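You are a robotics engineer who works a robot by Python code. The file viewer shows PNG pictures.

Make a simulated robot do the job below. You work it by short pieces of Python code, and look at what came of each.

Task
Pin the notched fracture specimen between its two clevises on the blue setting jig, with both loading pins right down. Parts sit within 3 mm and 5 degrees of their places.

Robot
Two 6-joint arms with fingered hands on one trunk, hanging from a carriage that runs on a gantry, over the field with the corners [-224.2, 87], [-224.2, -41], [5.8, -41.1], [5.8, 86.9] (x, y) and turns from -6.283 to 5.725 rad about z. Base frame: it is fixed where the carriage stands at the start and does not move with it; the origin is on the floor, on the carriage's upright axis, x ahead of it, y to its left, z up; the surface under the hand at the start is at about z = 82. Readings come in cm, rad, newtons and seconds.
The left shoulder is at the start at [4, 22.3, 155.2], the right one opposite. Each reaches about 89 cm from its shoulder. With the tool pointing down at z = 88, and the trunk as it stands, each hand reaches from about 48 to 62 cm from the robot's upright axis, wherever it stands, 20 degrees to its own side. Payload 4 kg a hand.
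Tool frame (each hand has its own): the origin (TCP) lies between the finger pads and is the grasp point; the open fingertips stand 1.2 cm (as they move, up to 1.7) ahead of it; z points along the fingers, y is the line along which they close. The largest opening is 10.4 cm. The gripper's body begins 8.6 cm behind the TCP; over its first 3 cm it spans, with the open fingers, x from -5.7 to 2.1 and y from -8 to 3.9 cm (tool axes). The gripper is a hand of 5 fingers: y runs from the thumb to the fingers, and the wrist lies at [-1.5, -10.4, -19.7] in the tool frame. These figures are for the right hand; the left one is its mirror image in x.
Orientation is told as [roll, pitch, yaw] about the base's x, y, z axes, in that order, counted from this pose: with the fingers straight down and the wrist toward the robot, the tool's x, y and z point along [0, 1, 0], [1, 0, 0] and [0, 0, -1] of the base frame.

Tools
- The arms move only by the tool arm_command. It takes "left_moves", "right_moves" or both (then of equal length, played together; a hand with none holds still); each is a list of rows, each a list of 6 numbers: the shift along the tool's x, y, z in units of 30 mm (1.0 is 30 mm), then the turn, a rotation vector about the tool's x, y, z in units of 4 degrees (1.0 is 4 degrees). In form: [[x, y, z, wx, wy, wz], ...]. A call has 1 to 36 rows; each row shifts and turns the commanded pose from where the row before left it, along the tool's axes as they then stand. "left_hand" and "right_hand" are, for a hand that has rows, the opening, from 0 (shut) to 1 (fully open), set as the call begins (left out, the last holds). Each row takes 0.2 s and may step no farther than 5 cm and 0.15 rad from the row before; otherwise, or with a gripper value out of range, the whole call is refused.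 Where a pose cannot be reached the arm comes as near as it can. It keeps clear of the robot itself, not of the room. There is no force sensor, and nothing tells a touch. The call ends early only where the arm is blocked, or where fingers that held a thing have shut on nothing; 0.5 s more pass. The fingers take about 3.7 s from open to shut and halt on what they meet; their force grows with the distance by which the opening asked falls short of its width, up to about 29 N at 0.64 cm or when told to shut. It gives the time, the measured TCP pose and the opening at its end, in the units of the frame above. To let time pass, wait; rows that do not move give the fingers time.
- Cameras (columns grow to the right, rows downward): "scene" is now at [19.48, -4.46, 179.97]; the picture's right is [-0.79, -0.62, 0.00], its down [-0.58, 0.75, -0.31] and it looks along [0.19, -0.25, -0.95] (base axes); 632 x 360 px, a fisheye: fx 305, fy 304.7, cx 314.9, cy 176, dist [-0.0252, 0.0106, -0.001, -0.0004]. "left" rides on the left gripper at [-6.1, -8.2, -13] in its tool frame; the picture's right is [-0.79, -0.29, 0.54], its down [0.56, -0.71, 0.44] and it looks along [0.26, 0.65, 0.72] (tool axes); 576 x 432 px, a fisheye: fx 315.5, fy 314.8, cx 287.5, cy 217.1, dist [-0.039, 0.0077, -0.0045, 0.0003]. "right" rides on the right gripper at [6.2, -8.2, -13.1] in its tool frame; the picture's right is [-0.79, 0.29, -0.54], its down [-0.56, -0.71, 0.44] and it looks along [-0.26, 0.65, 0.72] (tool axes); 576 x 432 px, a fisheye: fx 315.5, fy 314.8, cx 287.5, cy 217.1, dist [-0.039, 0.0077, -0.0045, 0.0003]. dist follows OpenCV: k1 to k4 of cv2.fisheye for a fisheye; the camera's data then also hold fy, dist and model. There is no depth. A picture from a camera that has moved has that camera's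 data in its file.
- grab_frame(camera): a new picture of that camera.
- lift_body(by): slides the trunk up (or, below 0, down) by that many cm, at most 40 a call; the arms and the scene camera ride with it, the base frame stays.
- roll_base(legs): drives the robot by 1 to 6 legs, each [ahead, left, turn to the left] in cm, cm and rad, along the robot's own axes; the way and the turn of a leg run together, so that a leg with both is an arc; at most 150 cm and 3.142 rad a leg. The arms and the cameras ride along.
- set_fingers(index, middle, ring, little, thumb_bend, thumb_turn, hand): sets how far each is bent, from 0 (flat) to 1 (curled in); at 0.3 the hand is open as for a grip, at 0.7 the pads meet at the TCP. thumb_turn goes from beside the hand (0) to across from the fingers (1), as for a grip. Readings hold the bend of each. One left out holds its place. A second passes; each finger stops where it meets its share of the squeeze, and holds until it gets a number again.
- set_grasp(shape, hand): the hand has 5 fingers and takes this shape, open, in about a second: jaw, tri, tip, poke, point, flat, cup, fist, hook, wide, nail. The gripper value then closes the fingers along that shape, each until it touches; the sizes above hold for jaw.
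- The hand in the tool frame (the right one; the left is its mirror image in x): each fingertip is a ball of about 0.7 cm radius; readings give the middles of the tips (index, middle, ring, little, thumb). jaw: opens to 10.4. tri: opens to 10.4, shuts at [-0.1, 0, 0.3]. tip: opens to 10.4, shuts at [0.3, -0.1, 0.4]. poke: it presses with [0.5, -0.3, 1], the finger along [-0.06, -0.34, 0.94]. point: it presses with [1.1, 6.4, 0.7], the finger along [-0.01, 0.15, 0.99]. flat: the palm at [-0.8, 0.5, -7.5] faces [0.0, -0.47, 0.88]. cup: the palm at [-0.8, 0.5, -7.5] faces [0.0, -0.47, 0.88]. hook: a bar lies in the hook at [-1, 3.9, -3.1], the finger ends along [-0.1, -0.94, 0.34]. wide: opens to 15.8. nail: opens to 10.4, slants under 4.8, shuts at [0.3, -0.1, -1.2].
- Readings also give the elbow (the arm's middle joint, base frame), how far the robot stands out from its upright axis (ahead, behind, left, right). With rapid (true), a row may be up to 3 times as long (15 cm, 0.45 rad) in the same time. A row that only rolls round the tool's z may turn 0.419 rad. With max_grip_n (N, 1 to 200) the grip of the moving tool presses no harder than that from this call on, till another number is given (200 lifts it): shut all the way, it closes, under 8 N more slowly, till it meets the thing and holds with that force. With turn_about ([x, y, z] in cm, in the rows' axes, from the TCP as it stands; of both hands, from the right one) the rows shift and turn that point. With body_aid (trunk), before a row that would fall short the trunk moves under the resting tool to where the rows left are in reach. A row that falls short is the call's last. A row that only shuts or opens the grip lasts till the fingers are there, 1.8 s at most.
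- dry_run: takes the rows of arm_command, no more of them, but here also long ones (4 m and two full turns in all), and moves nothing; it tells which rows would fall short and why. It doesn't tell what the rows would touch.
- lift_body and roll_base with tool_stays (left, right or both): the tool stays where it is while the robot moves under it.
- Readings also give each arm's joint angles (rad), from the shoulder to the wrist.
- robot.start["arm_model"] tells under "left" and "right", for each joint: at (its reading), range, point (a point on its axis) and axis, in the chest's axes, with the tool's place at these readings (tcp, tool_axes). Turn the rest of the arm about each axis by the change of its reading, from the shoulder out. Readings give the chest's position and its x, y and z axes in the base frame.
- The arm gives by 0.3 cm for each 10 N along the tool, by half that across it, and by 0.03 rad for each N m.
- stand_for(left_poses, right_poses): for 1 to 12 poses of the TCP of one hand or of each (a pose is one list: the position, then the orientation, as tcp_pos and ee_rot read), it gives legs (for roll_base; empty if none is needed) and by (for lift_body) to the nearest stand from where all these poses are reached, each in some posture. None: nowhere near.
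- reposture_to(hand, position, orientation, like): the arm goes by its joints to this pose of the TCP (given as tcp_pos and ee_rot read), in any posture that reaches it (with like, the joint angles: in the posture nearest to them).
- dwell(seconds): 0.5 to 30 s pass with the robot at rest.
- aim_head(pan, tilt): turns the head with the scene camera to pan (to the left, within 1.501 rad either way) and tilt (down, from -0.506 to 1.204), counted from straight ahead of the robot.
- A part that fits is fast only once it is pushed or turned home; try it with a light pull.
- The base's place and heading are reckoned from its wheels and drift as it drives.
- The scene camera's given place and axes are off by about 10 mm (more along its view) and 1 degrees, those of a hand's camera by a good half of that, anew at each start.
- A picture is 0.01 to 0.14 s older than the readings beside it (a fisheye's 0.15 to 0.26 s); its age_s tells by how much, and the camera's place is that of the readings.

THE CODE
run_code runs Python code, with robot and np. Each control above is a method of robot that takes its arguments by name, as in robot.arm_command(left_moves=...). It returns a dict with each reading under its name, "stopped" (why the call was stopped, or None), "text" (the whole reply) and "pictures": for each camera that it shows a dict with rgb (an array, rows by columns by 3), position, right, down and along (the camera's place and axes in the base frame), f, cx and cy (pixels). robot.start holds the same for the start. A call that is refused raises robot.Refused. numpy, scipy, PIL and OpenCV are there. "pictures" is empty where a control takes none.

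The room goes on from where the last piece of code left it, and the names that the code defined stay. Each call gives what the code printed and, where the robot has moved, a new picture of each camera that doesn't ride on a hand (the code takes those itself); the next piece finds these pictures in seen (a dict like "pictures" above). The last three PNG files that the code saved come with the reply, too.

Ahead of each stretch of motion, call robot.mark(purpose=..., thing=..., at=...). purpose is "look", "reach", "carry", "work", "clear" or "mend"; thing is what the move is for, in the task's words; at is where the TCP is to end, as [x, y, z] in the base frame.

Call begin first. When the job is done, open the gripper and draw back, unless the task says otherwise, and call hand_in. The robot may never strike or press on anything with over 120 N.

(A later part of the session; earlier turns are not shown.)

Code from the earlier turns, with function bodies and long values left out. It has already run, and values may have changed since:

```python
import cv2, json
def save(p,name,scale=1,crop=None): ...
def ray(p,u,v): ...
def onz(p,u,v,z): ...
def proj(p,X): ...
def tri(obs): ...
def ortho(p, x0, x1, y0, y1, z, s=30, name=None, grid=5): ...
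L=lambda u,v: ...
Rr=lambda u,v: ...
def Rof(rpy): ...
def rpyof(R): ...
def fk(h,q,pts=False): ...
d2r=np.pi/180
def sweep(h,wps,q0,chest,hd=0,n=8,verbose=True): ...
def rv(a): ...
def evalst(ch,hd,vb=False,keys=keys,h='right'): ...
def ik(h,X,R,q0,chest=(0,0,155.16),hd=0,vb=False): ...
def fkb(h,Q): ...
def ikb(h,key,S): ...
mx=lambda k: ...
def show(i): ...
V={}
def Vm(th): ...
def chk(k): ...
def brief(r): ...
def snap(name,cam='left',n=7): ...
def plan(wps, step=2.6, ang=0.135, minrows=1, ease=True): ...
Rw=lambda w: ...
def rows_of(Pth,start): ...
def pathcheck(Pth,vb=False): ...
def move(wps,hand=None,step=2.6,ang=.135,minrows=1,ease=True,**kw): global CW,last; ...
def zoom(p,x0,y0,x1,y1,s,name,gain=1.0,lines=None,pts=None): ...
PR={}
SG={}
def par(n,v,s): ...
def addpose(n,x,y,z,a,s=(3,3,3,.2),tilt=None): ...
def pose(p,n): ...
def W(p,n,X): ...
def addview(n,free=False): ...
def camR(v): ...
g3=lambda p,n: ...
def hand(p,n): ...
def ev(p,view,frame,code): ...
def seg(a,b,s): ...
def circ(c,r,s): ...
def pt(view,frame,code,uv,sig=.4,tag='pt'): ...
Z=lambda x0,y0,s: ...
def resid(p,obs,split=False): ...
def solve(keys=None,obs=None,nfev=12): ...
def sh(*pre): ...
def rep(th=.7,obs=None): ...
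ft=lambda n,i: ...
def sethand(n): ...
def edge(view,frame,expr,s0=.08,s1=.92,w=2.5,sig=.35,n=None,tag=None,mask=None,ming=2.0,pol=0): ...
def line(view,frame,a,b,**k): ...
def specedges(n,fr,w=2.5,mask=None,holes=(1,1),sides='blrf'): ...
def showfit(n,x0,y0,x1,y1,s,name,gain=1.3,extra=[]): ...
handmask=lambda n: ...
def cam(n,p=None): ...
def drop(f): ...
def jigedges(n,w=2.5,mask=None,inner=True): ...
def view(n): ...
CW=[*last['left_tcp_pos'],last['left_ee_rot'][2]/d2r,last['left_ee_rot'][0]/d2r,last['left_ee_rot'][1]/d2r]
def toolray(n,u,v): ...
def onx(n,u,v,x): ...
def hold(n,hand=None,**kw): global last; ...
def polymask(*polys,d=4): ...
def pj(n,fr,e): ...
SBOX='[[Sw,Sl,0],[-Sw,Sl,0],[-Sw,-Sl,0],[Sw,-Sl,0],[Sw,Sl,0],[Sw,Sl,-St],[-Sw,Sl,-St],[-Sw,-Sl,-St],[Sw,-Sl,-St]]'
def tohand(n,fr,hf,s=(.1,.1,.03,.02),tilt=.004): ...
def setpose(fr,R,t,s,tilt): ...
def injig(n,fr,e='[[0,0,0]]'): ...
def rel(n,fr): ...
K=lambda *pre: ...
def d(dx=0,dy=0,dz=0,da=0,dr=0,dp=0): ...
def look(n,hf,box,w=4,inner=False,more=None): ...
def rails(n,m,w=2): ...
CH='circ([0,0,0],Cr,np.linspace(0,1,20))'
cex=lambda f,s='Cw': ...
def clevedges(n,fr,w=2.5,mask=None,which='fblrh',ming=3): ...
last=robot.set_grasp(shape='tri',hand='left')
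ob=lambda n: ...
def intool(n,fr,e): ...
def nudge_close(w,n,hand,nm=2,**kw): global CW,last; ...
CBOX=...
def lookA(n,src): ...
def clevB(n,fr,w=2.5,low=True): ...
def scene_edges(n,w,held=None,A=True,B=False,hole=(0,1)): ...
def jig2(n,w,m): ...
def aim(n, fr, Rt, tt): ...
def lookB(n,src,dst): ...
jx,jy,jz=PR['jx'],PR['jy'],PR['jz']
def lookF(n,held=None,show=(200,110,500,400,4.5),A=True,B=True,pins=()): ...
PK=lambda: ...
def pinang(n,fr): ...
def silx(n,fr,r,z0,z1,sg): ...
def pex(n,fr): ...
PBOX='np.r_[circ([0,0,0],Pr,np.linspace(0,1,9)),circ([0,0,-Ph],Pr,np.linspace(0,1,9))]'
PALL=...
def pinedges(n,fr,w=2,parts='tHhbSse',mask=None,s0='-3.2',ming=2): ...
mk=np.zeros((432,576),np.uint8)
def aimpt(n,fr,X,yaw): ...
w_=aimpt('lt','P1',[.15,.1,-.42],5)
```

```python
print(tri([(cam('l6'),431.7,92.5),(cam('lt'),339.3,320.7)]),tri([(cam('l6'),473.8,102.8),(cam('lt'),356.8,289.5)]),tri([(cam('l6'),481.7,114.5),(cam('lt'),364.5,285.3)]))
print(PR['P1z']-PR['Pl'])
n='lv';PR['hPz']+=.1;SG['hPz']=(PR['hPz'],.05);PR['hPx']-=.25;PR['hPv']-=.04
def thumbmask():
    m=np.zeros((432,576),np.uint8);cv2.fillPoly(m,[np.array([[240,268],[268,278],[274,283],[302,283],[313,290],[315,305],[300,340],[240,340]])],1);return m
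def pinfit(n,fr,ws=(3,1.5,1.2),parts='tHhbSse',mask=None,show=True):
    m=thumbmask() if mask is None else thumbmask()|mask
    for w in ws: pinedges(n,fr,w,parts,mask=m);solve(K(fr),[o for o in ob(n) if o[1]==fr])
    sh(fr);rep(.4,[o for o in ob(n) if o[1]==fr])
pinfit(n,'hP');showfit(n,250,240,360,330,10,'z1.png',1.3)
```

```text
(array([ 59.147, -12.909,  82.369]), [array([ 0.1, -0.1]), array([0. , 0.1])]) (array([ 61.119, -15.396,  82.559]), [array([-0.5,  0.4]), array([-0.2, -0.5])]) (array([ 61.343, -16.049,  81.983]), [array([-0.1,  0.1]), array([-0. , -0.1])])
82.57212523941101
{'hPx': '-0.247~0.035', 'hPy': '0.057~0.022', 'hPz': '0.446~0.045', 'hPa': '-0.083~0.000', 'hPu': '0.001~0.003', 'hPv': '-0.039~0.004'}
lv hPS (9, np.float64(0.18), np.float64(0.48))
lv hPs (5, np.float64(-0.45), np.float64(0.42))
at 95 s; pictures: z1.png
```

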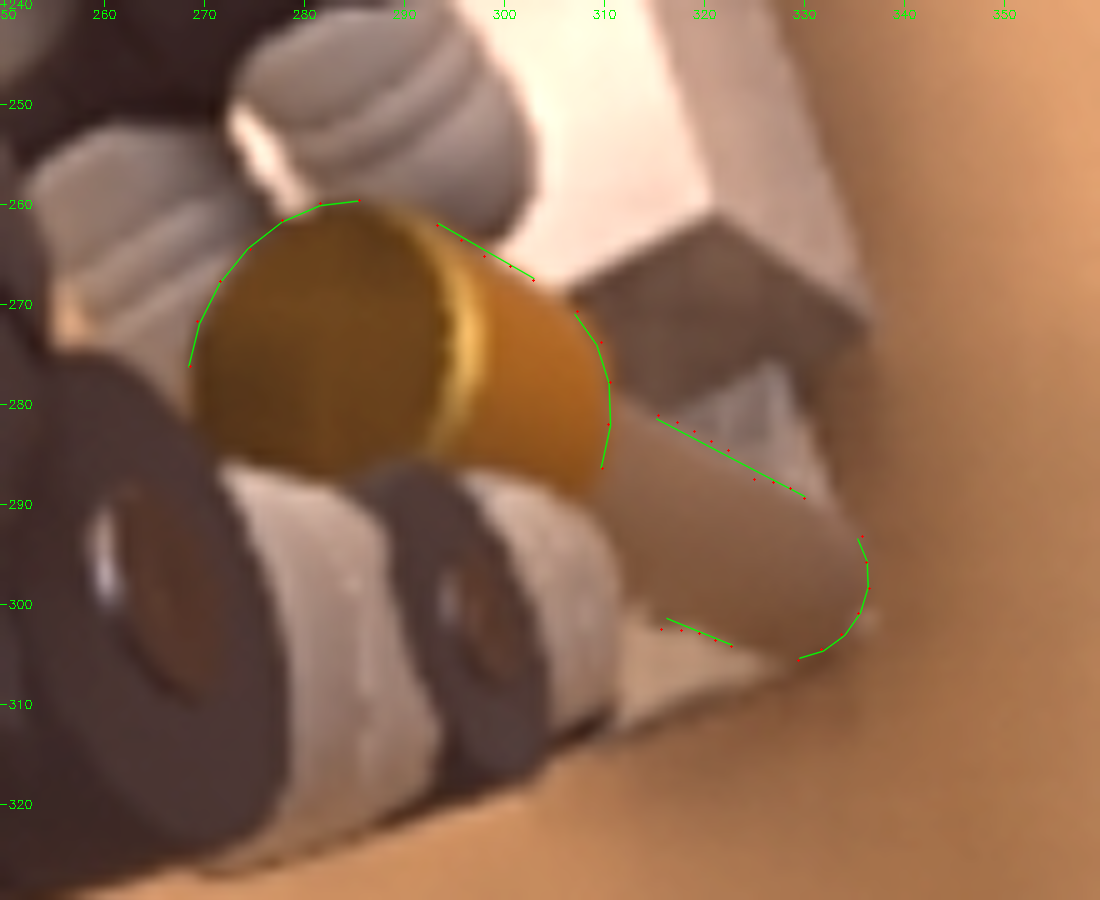

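```python
hB_=injig('ls','BF')[0];hA_=injig('ls','AF')[0];print(hA_,hB_)
robot.mark(purpose='carry',thing='first loading pin',at=[jx+hB_[0],jy+hB_[1]-.25,jz+6.4])
wp=[d(0,0,3),[56,-21,95.6,-20,0,0],[49,-31,96.3,-75,0,1],[jx+hB_[0]-.05,jy+hB_[1]-.25,95.0,-95,0,2.2]]
print(pathcheck(plan(wp,1.8)))
r=move(wp,step=1.8)
def lookP(n,src,dst,tgt,pins=(),zs=.02,parts='tHhbSse',ws=(3,1.5,1.2),refit=False,Aw='lrbh',Bw='lr'):
    view(n);R,t=pose(PR,src);setpose(dst,R,t,(.2,.2,zs,1e-4),.08);pinfit(n,dst,ws,parts)
    mh=polymask(pj(n,dst,PALL),*[pj(n,f,PBOX) for f in pins],d=3)
    m=polymask(pj(n,'BF',CBOX),pj(n,'AF',CBOX),d=3)|mh;m2=m|polymask(pj(n,'SG',SBOX),d=4)
    for w in(4,1.5):
        jigedges(n,w=w,mask=m2,inner=False);drop(lambda o:o[0]==n and 'lx' in o[6]);mm=m2|handmask(n)
        line(n,'j','-pl,py1,-pt','pl,py1,-pt',w=w,mask=mm,s0=.02,s1=.98,ming=8,sig=.8)
        line(n,'j','5,co,rh','rl,co,rh',w=1.5,mask=mm);line(n,'j','-rl,co,rh','-5,co,rh',w=1.5,mask=mm)
        specedges(n,'SG',w=w,holes=(0,0),sides='blr',mask=m)
        if not refit: clevedges(n,'AF',w=w,mask=mh,which=Aw);clevedges(n,'BF',w=w,mask=mh,which=Bw)
        solve(K(n),ob(n))
    if refit:
        for f,ww in(('AF',Aw),('BF',Bw)):
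            R,t=pose(PR,f);setpose(f[0]+n,R,t,(.2,.2,.005,.03),None)
            for w in(3,1.5): clevedges(n,f[0]+n,w=w,mask=mh,which=ww);solve(K(f[0]+n),ob(n))
            print(f,rel(n,f[0]+n))
    sh(n);rep(.5,[o for o in ob(n) if o[1]!=dst])
    q=injig(n,dst,'[[0,0,0],[0,0,-Pl]]');h=injig(n,tgt)[0];print('head-hole',q[0]-h,'tip-hole',q[1]-h,'tilt',rel(n,dst)[1][:2],(q[0]-q[1])[:2]/PR['Pl']/d2r)
    showfit(n,255,235,395,345,9,'z1.png',1.3,extra=[(tgt,CH)]);zoom(V[n],295,260,375,330,14,'z2.png',1.4)
lookP('lw','hP','hQ','BF')
```

```text
[-1.364 -0.062  5.037] [1.355 0.036 5.041]
{'n': 19, 'err': np.float64(0.0), 'margin': np.float64(0.56), 'sing': np.float64(0.54), 'maxstep': np.float64(0.22)}
{'n': 19, 'err': np.float64(0.0), 'margin': np.float64(0.56), 'sing': np.float64(0.54), 'maxstep': np.float64(0.22)} [ 46.1  -35.22  95.   -95.     0.     2.2 ]
{'stopped': None, 'time': 98.8, 'left_tcp_pos': [45.96, -35.09, 94.96], 'left_ee_rot': [-0.001, 0.037, -1.661], 'left_finger_gap': 1.23, 'left_bend': [0.67, 0.69, 1.0, 1.0, 0.62, 1.0], 'left_fingertips': [[-0.55, 1.13, 0.33], [1.0, 0.86, 0.35], [2.66, -0.5, -6.6], [4.32, -0.71, -7.13], [-0.08, -1.81, 0.28]], 'left_joint angles': [-0.332, 0.482, 0.0, 1.754, 0.866, -0.916, -0.747], 'chest position': [-2.19, -26.01, 155.22]}
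{'hQx': '-0.304~0.020', 'hQy': '0.010~0.013', 'hQz': '0.447~0.020', 'hQa': '-0.083~0.000', 'hQu': '0.021~0.003', 'hQv': '-0.052~0.004'}
lw hQt (7, np.float64(0.1), np.float64(0.62))
lw hQe (7, np.float64(-0.16), np.float64(0.54))
{'lwtx': '-0.110~0.009', 'lwrx': '-0.004~0.001', 'lwty': '0.054~0.009', 'lwry': '-0.003~0.001', 'lwtz': '-0.055~0.011', 'lwrz': '0.001~0.001'}
lw j:seg([-pl,py1,-pt],[pl,py1,-pt],@)0.02 (22, np.float64(-0.45), np.float64(0.62))
lw AF:seg([-Cb,Cw,0],[-Cb,-Cw,0],@)0.15 (7, np.float64(0.22), np.float64(0.53))
head-hole [-0.245  0.157  7.121] tip-hole [-0.1    0.028  0.828] tilt [ 1.498 -0.933] [-1.319  1.173]
at 99 s; pictures: scene, z1.png, z2.png
```

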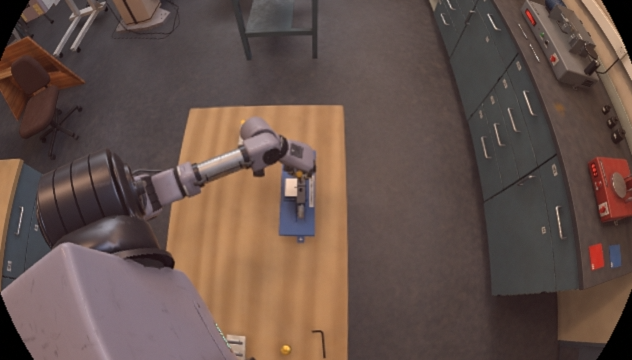

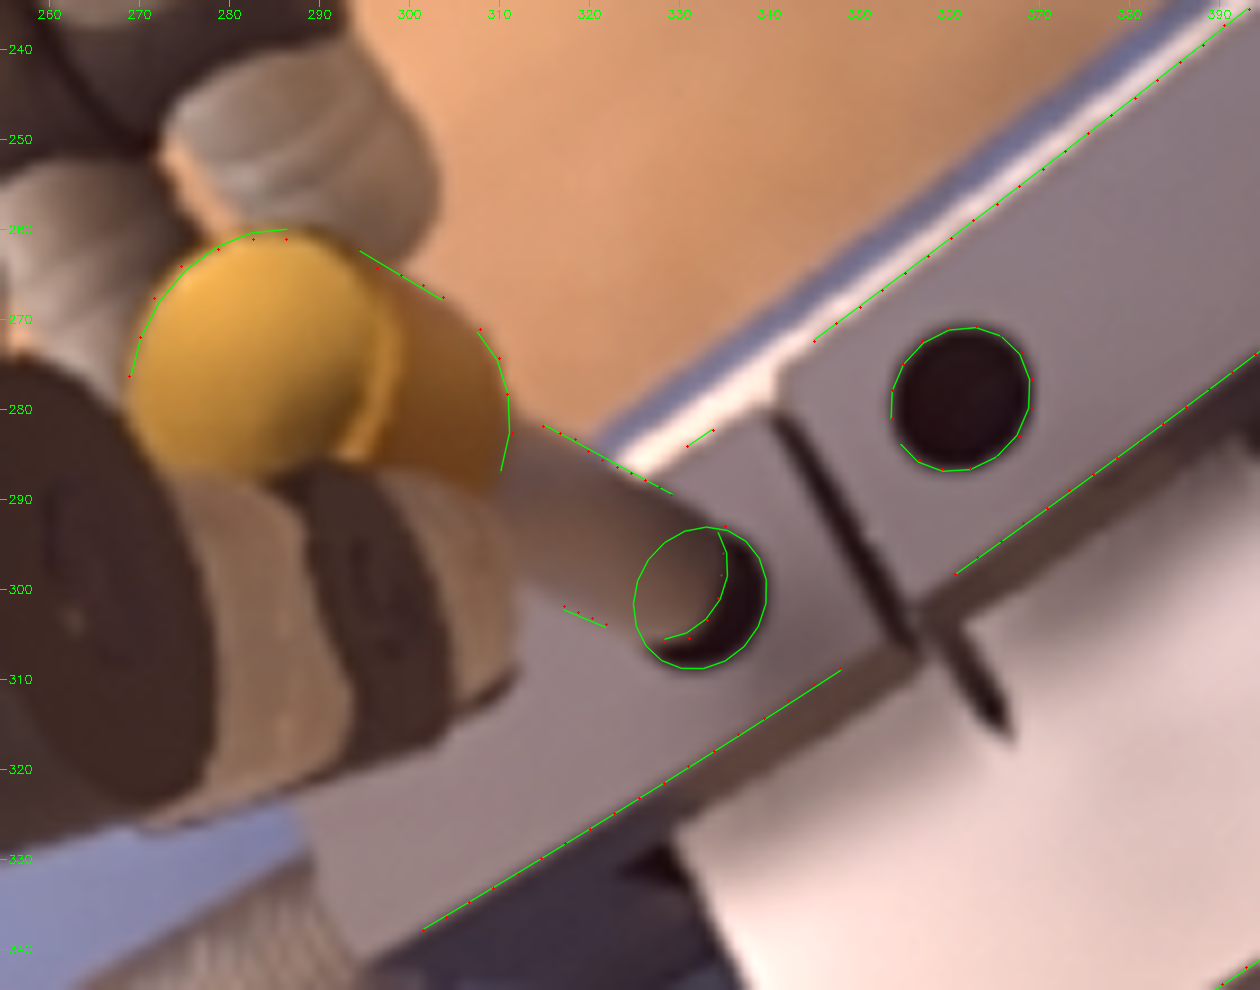

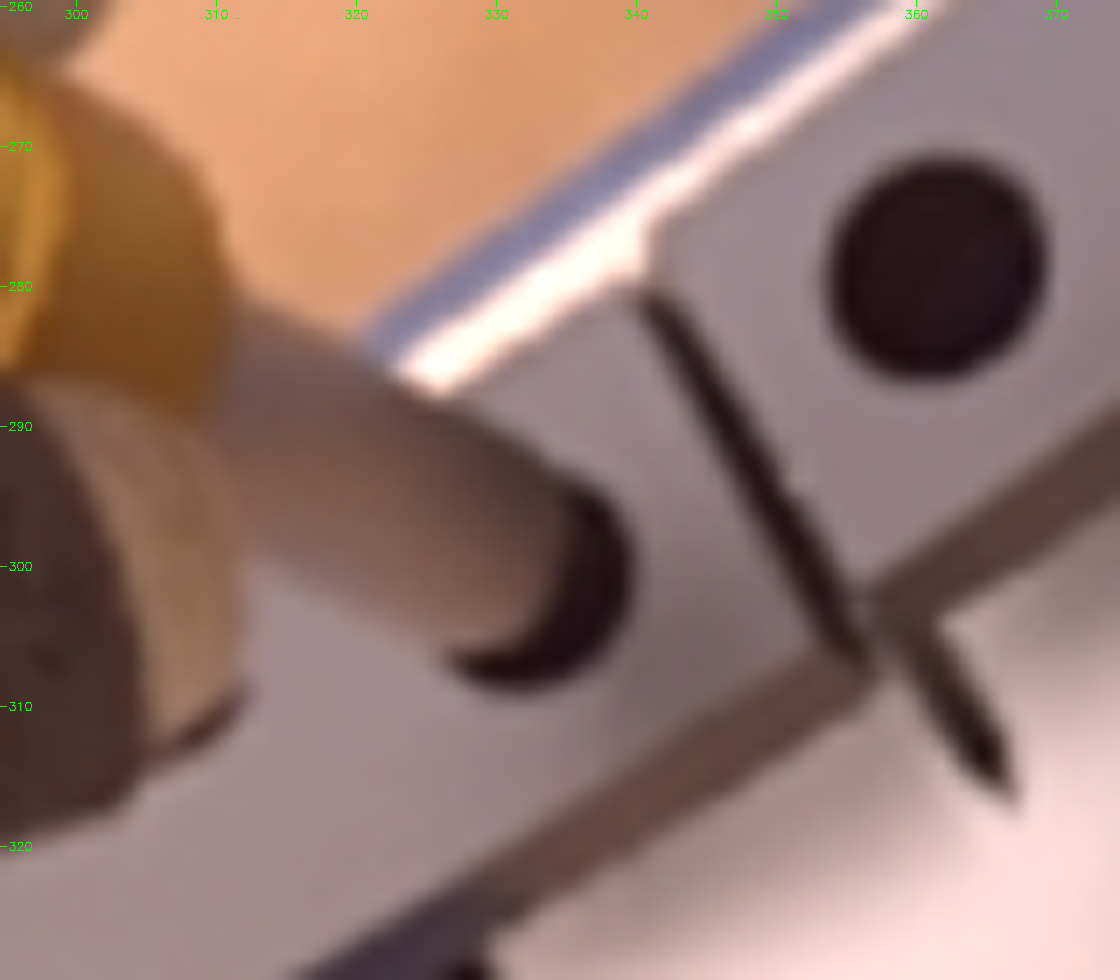

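```python
def aimpin(n,fr,tgt,dz,gt=1.,off=(0,0)):
    q=ev(PR,n,fr,'[[0,0,0],[0,0,-Pl]]');a=(q[0]-q[1])/PR['Pl'];D=rv(np.cross(a,[0,0,1])*gt);Rh,th=hand(PR,n)
    t=ev(PR,n,tgt,'[[0,0,0]]')[0]+[off[0],off[1],dz]+D@(th-q[1]);e=rpyof(D@Rw(CW))/d2r;y=CW[3]+(e[2]-CW[3]+180)%360-180
    return [*(np.array(CW[:3])+t-th),y,e[0],e[1]]
r=move([aimpin('lw','hQ','BF',.3,.6)],step=.25)
lookP('lx','hQ','hR','BF')
```

```text
{'n': 5, 'err': np.float64(0.0), 'margin': np.float64(0.76), 'sing': np.float64(0.92), 'maxstep': np.float64(0.01)} [ 46.28 -35.33  94.47 -95.04  -0.85   2.83]
{'stopped': None, 'time': 100.0, 'left_tcp_pos': [46.34, -35.19, 94.48], 'left_ee_rot': [-0.008, 0.045, -1.661], 'left_finger_gap': 1.23, 'left_bend': [0.67, 0.69, 1.0, 1.0, 0.62, 1.0], 'left_fingertips': [[-0.55, 1.13, 0.33], [1.0, 0.86, 0.35], [2.66, -0.5, -6.6], [4.32, -0.71, -7.13], [-0.08, -1.81, 0.28]], 'left_joint angles': [-0.311, 0.475, 0.0, 1.724, 0.871, -0.927, -0.759], 'chest position': [-2.19, -26.02, 155.22]}
{'hRx': '-0.312~0.020', 'hRy': '0.007~0.013', 'hRz': '0.449~0.020', 'hRa': '-0.083~0.000', 'hRu': '0.024~0.003', 'hRv': '-0.053~0.004'}
lx hRt (7, np.float64(0.04), np.float64(0.64))
{'lx': '5.400~2.000', 'lxtx': '-0.225~0.008', 'lxrx': '-0.003~0.001', 'lxty': '0.050~0.009', 'lxry': '-0.001~0.001', 'lxtz': '-0.048~0.010', 'lxrz': '0.002~0.001'}
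lx j:seg([-pl,py1,-pt],[pl,py1,-pt],@)0.02 (22, np.float64(-0.42), np.float64(0.7))
lx AF:seg([-Cb,Cw,0],[-Cb,-Cw,0],@)0.15 (7, np.float64(0.22), np.float64(0.52))
head-hole [0.026 0.091 6.605] tip-hole [0.127 0.008 0.31 ] tilt [ 1.034 -0.589] [-0.92   0.755]
at 100 s; pictures: scene, z1.png, z2.png
```

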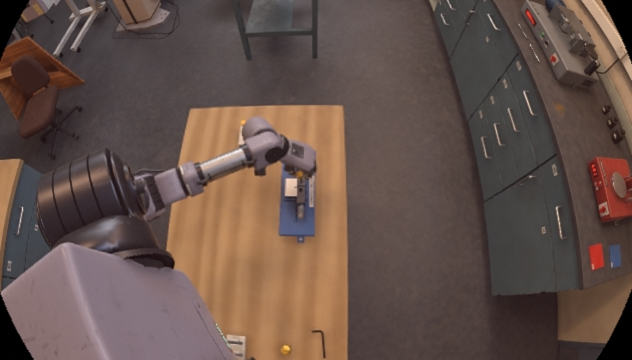

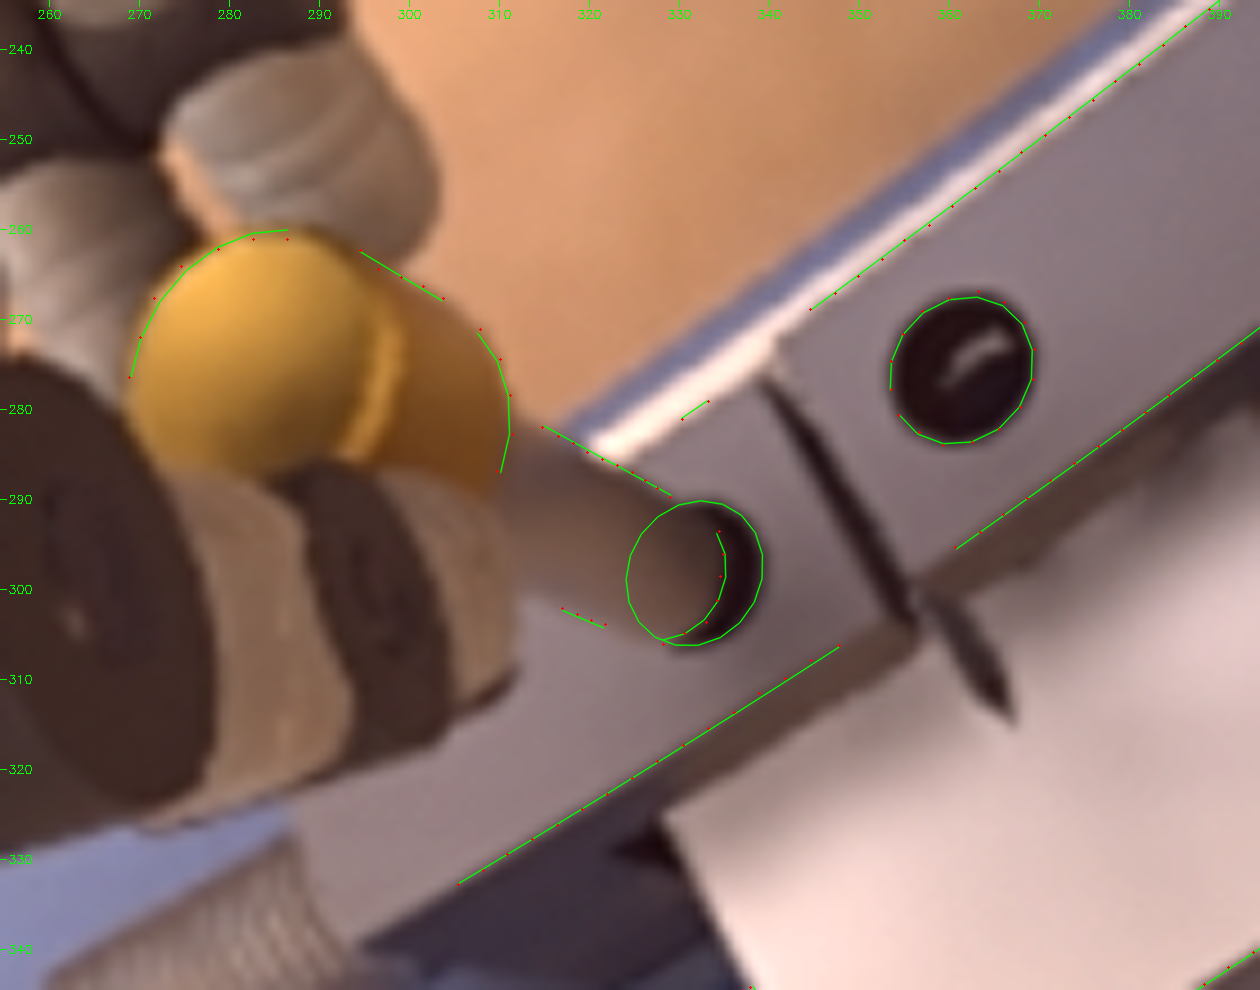

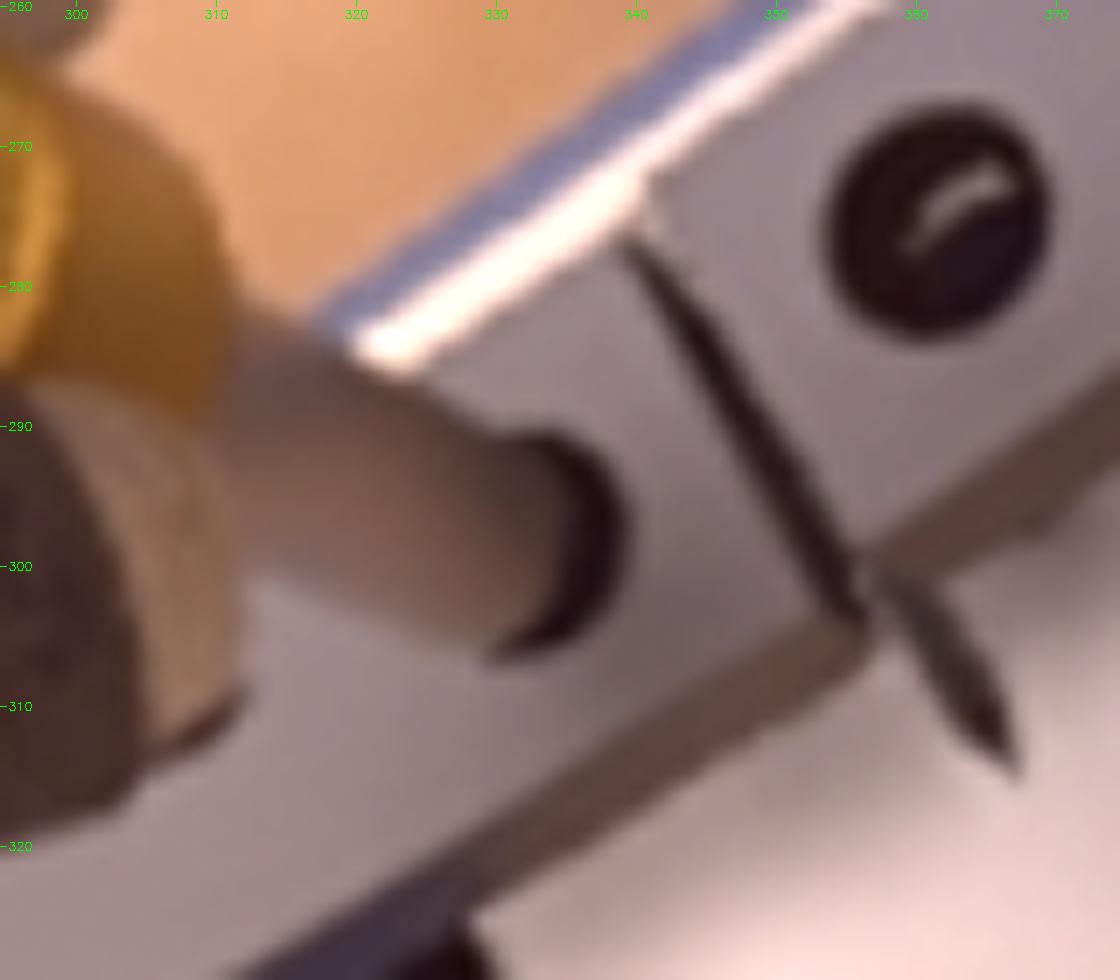

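```python
PR['lx']=5.55
robot.mark(purpose='work',thing='first loading pin',at=[CW[0]-.12,CW[1],jz+6.4])
r=move([d(-.12,-.02,-.12),d(-.12,-.02,-.7)],step=.2)
lookP('m1','hR','hT','BF',zs=.1,parts='tHhbSs')
```

```text
{'n': 6, 'err': np.float64(0.0), 'margin': np.float64(0.79), 'sing': np.float64(0.93), 'maxstep': np.float64(0.01)} [ 46.16 -35.35  93.77 -95.04  -0.85   2.83]
{'stopped': None, 'time': 101.4, 'left_tcp_pos': [46.06, -35.3, 93.67], 'left_ee_rot': [-0.01, 0.045, -1.661], 'left_finger_gap': 1.23, 'left_bend': [0.67, 0.69, 1.0, 1.0, 0.62, 1.0], 'left_fingertips': [[-0.55, 1.13, 0.33], [1.0, 0.86, 0.35], [2.66, -0.5, -6.6], [4.32, -0.71, -7.13], [-0.08, -1.81, 0.28]], 'left_joint angles': [-0.3, 0.459, 0.0, 1.698, 0.871, -0.922, -0.782], 'chest position': [-2.19, -26.02, 155.22]}
{'hTx': '-0.424~0.069', 'hTy': '-0.170~0.044', 'hTz': '0.447~0.079', 'hTa': '-0.083~0.000', 'hTu': '0.039~0.016', 'hTv': '-0.080~0.022'}
m1 hTt (7, np.float64(0.0), np.float64(0.59))
m1 hTb (5, np.float64(-0.28), np.float64(0.31))
{'m1tx': '0.020~0.007', 'm1rx': '-0.007~0.001', 'm1ty': '0.065~0.008', 'm1ry': '-0.008~0.001', 'm1tz': '0.162~0.009', 'm1rz': '0.005~0.001'}
m1 j:seg([-pl,py0,0],[pl,py0,0],@)0.71 (6, np.float64(0.11), np.float64(0.82))
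m1 j:seg([-pl,py1,-pt],[pl,py1,-pt],@)0.02 (21, np.float64(-0.35), np.float64(0.63))
m1 AF:seg([-Cb,Cw,0],[-Cb,-Cw,0],@)0.15 (7, np.float64(0.1), np.float64(0.54))
m1 BF:seg([-Cb,Cw,0],[Cf,Cw,0],@)0.08 (4, np.float64(0.07), np.float64(0.85))
head-hole [-0.124  0.107  6.097] tip-hole [ 0.094 -0.179 -0.188] tilt [ 2.386 -2.235] [-1.984  2.596]
at 101 s; pictures: scene, z1.png, z2.png
```

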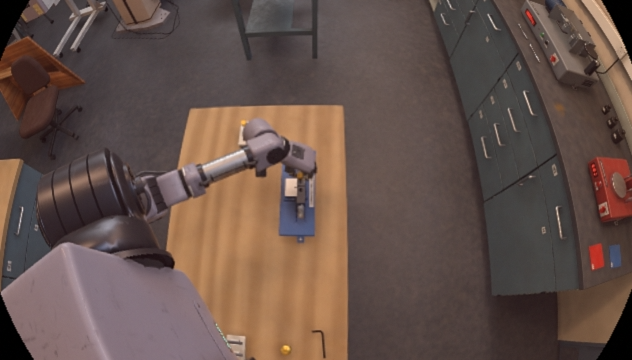

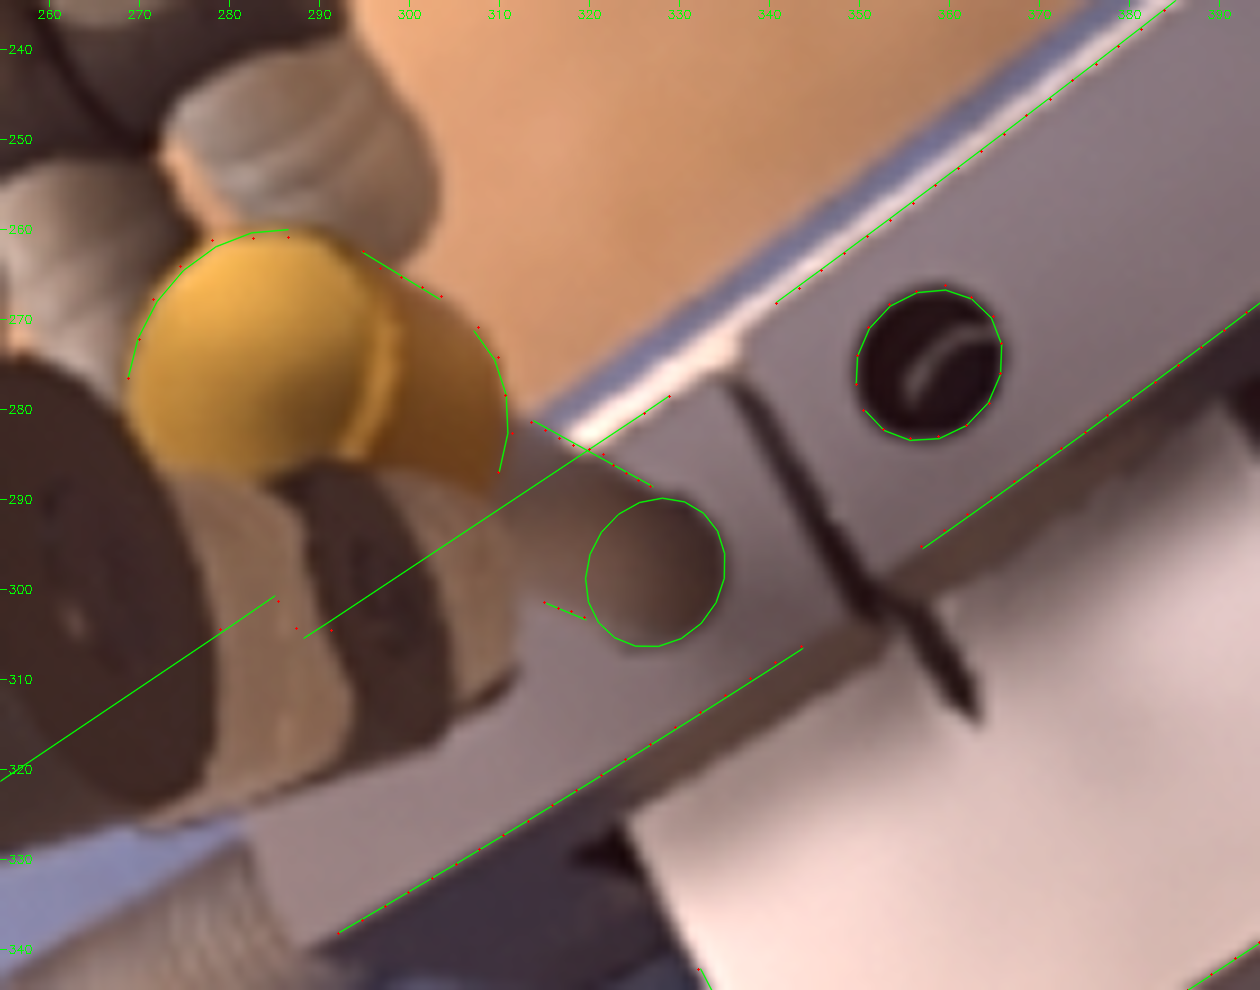

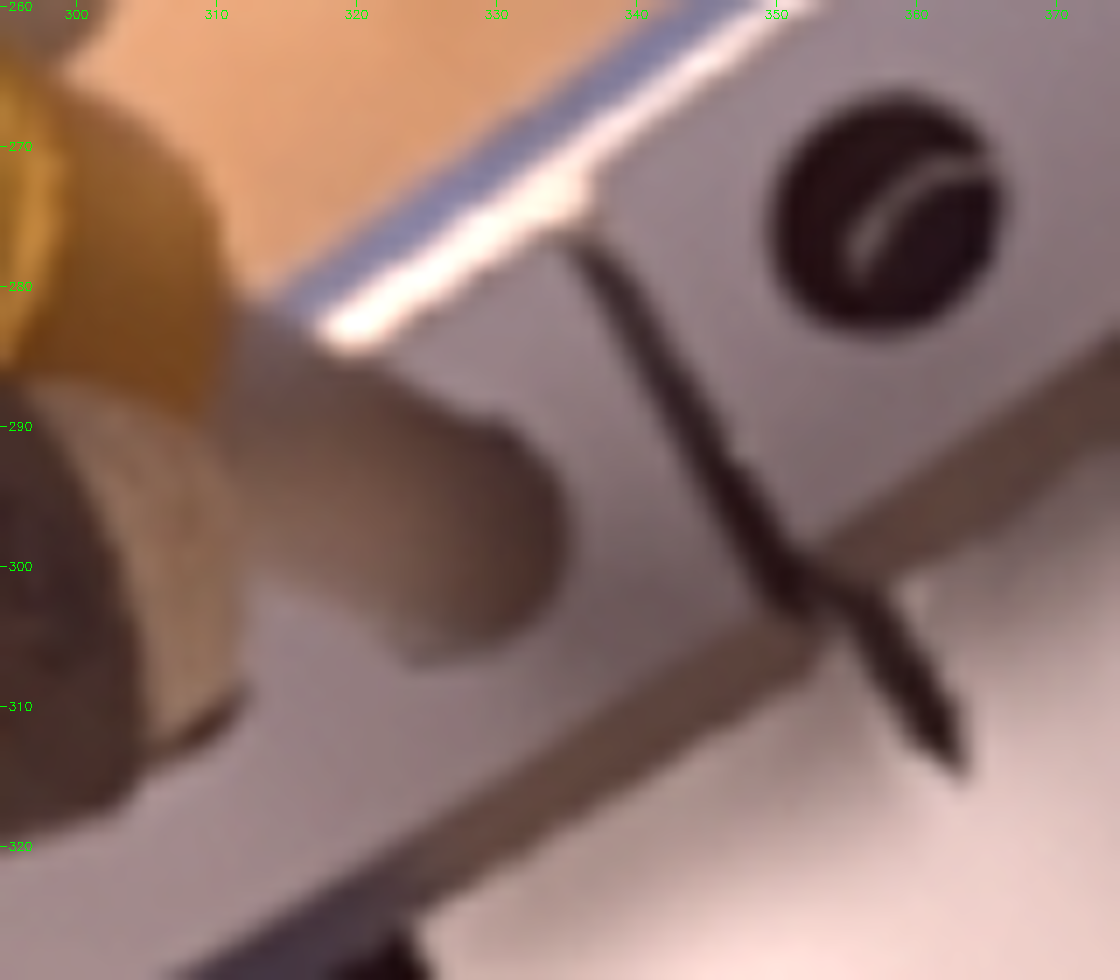

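```python
def pinrel(n,fr,tgt):
    q=injig(n,fr,'[[0,0,0],[0,0,-Pl]]');h=injig(n,tgt)[0];print(n,fr,'head-hole',q[0]-h,'tip-hole',q[1]-h)
def headshift(a,b):
    A_=V[a]['rgb'][258:290,266:314].astype(np.float32);B_=V[b]['rgb'][258:290,266:314].astype(np.float32)
    f=lambda I:((I[...,0]-I[...,2])/(I.sum(2)+1)).astype(np.float32)
    M_=np.eye(2,3,dtype=np.float32);_,M_=cv2.findTransformECC(f(A_),f(B_),M_,cv2.MOTION_TRANSLATION,(3,60,1e-5),None,1);return M_[:,2]
pinrel('m1','hR','BF');print(headshift('lx','m1'))
r=move([d(.02,-.03,-1.5)],step=.3)
lookP('m2','hR','hT','BF',zs=.1,parts='tHhb',Bw='r');pinrel('m2','hR','BF');print(headshift('lx','m2'))
```

```text
m1 hR head-hole [ 0.044 -0.02   6.095] tip-hole [ 0.179 -0.131 -0.198]
[-0.16  -0.126]
{'n': 8, 'err': np.float64(0.0), 'margin': np.float64(0.82), 'sing': np.float64(0.92), 'maxstep': np.float64(0.01)} [ 46.18 -35.38  92.27 -95.04  -0.85   2.83]
{'stopped': None, 'time': 103.2, 'left_tcp_pos': [46.1, -35.28, 92.19], 'left_ee_rot': [-0.01, 0.045, -1.66], 'left_finger_gap': 1.23, 'left_bend': [0.67, 0.69, 1.0, 1.0, 0.62, 1.0], 'left_fingertips': [[-0.55, 1.13, 0.33], [1.0, 0.86, 0.35], [2.66, -0.5, -6.6], [4.32, -0.71, -7.13], [0.01, -1.84, 0.34]], 'left_joint angles': [-0.279, 0.435, 0.0, 1.641, 0.876, -0.906, -0.827], 'chest position': [-2.19, -26.02, 155.22]}
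{'hTx': '-0.418~0.067', 'hTy': '-0.009~0.050', 'hTz': '0.448~0.077', 'hTa': '-0.083~0.000', 'hTu': '-0.093~0.034', 'hTv': '-0.047~0.040'}
m2 hTH (5, np.float64(-0.19), np.float64(0.4))
{'m2tx': '0.067~0.006', 'm2rx': '-0.009~0.001', 'm2ty': '0.074~0.006', 'm2ry': '-0.009~0.001', 'm2tz': '0.201~0.009', 'm2rz': '0.004~0.000'}
m2 j:seg([-pl,py0,0],[pl,py0,0],@)0.71 (8, np.float64(-0.14), np.float64(0.82))
m2 j:seg([-pl,py1,-pt],[pl,py1,-pt],@)0.02 (21, np.float64(-0.12), np.float64(0.49))
m2 AF:seg([-Cb,Cw,0],[-Cb,-Cw,0],@)0.15 (7, np.float64(0.16), np.float64(0.54))
head-hole [0.025 0.108 4.613] tip-hole [-0.557  0.093 -1.655] tilt [-5.21  -0.992] [5.294 0.131]
m2 hR head-hole [0.033 0.    4.61 ] tip-hole [ 0.177 -0.116 -1.683]
[-0.777  0.315]
at 103 s; pictures: scene, z1.png, z2.png
```

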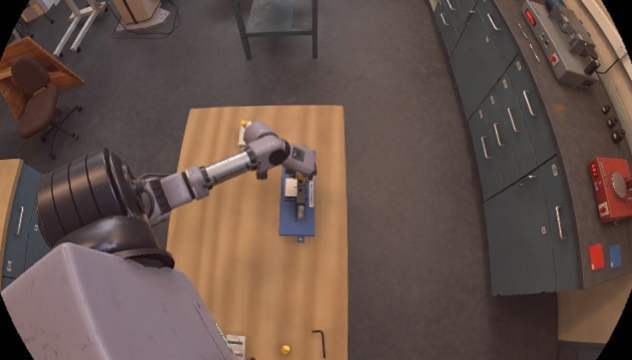

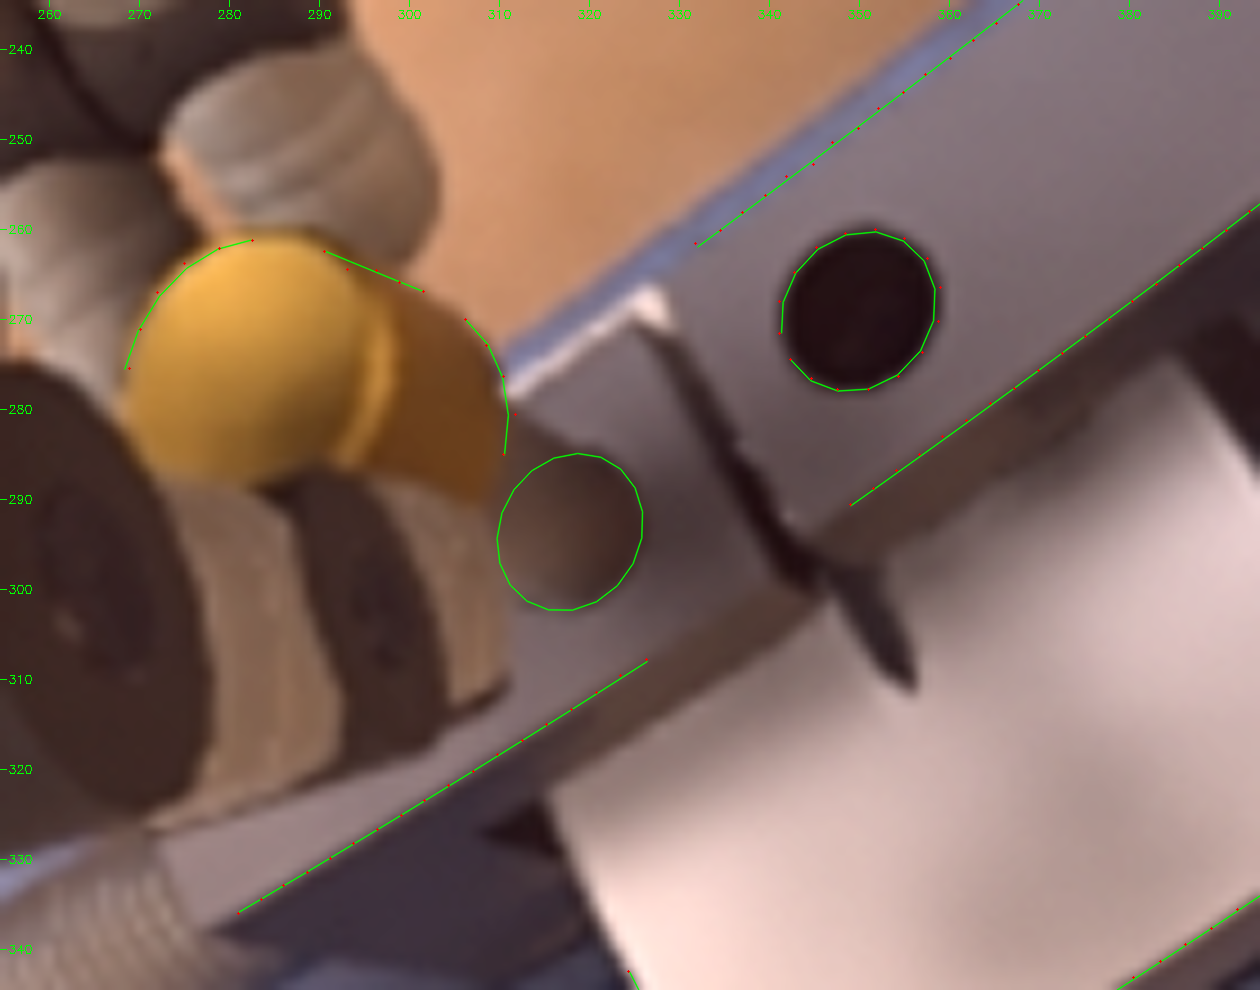

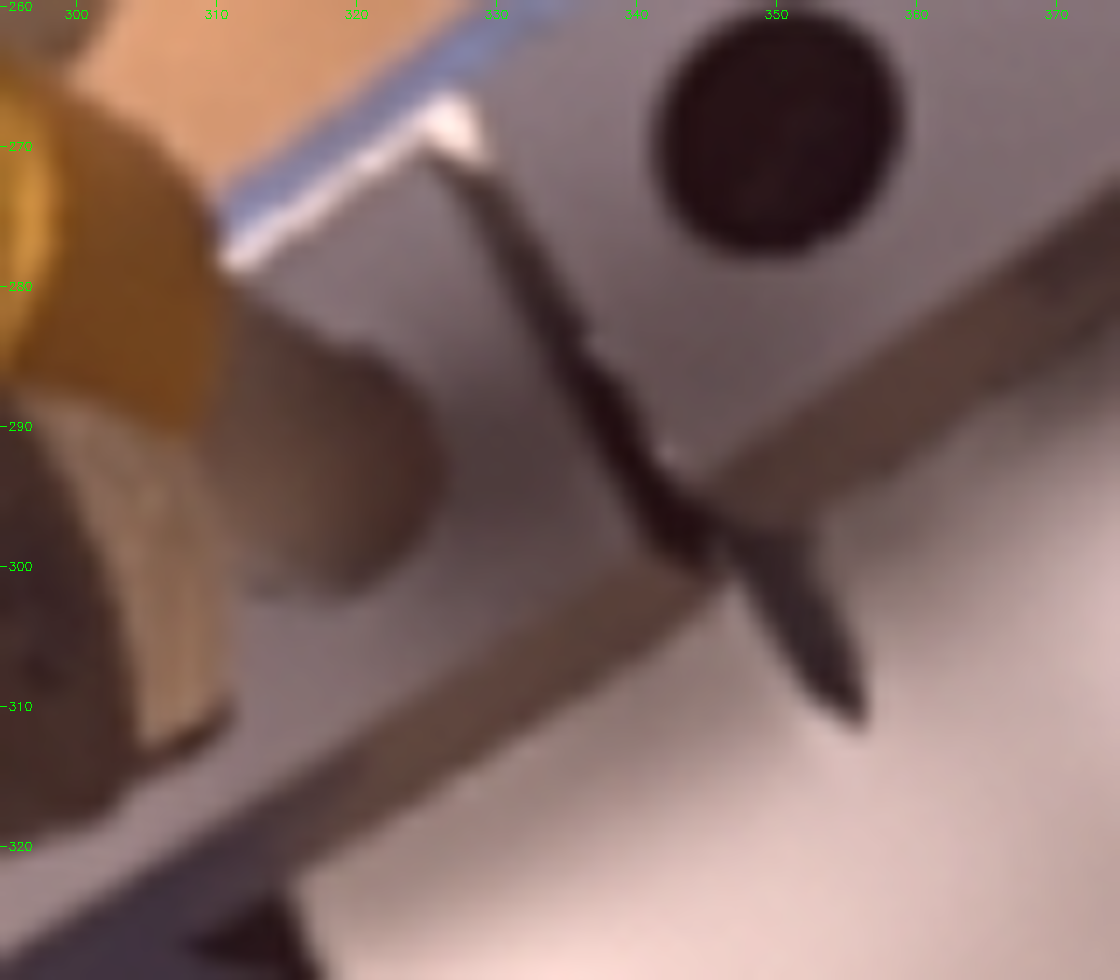

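```python
r=move([d(.02,0,-2.92)],step=.4)
lookP('m3','hR','hT','BF',zs=.1,parts='tHhb',Bw='r');pinrel('m3','hR','BF');print(headshift('lx','m3'))
```

```text
{'n': 10, 'err': np.float64(0.0), 'margin': np.float64(0.8), 'sing': np.float64(0.88), 'maxstep': np.float64(0.02)} [ 46.2  -35.38  89.35 -95.04  -0.85   2.83]
{'stopped': None, 'time': 105.4, 'left_tcp_pos': [46.17, -35.44, 89.5], 'left_ee_rot': [-0.011, 0.042, -1.663], 'left_finger_gap': 1.26, 'left_bend': [0.67, 0.7, 1.0, 1.0, 0.62, 1.0], 'left_fingertips': [[-0.55, 1.13, 0.33], [1.04, 0.8, 0.3], [2.66, -0.5, -6.6], [4.32, -0.71, -7.13], [0.01, -1.84, 0.34]], 'left_joint angles': [-0.234, 0.398, 0.0, 1.522, 0.897, -0.871, -0.92], 'chest position': [-2.19, -26.01, 155.23]}
{'hTx': '-0.391~0.072', 'hTy': '-0.027~0.050', 'hTz': '0.387~0.085', 'hTa': '-0.083~0.000', 'hTu': '0.052~0.029', 'hTv': '-0.065~0.042'}
m3 hTt (7, np.float64(0.07), np.float64(0.4))
m3 hTb [0.1 1.1]
m3 hTH (5, np.float64(0.07), np.float64(0.4))
{'m3tx': '0.043~0.005', 'm3rx': '-0.010~0.001', 'm3ty': '0.080~0.004', 'm3ry': '-0.009~0.000', 'm3tz': '0.086~0.007', 'm3rz': '0.006~0.000'}
m3 AF:seg([-Cb,Cw,0],[-Cb,-Cw,0],@)0.15 (8, np.float64(0.14), np.float64(0.63))
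m3 BF:seg([-Cb,-Cw,0],[Cf,-Cw,0],@)0.08 (9, np.float64(-0.2), np.float64(0.72))
head-hole [ 0.086 -0.005  1.708] tip-hole [ 0.395 -0.225 -4.577] tilt [ 3.112 -1.506] [-2.817  2.   ]
m3 hR head-hole [ 0.113 -0.09   1.767] tip-hole [ 0.251 -0.219 -4.526]
[0.141 0.378]
at 105 s; pictures: scene, z1.png, z2.png
```

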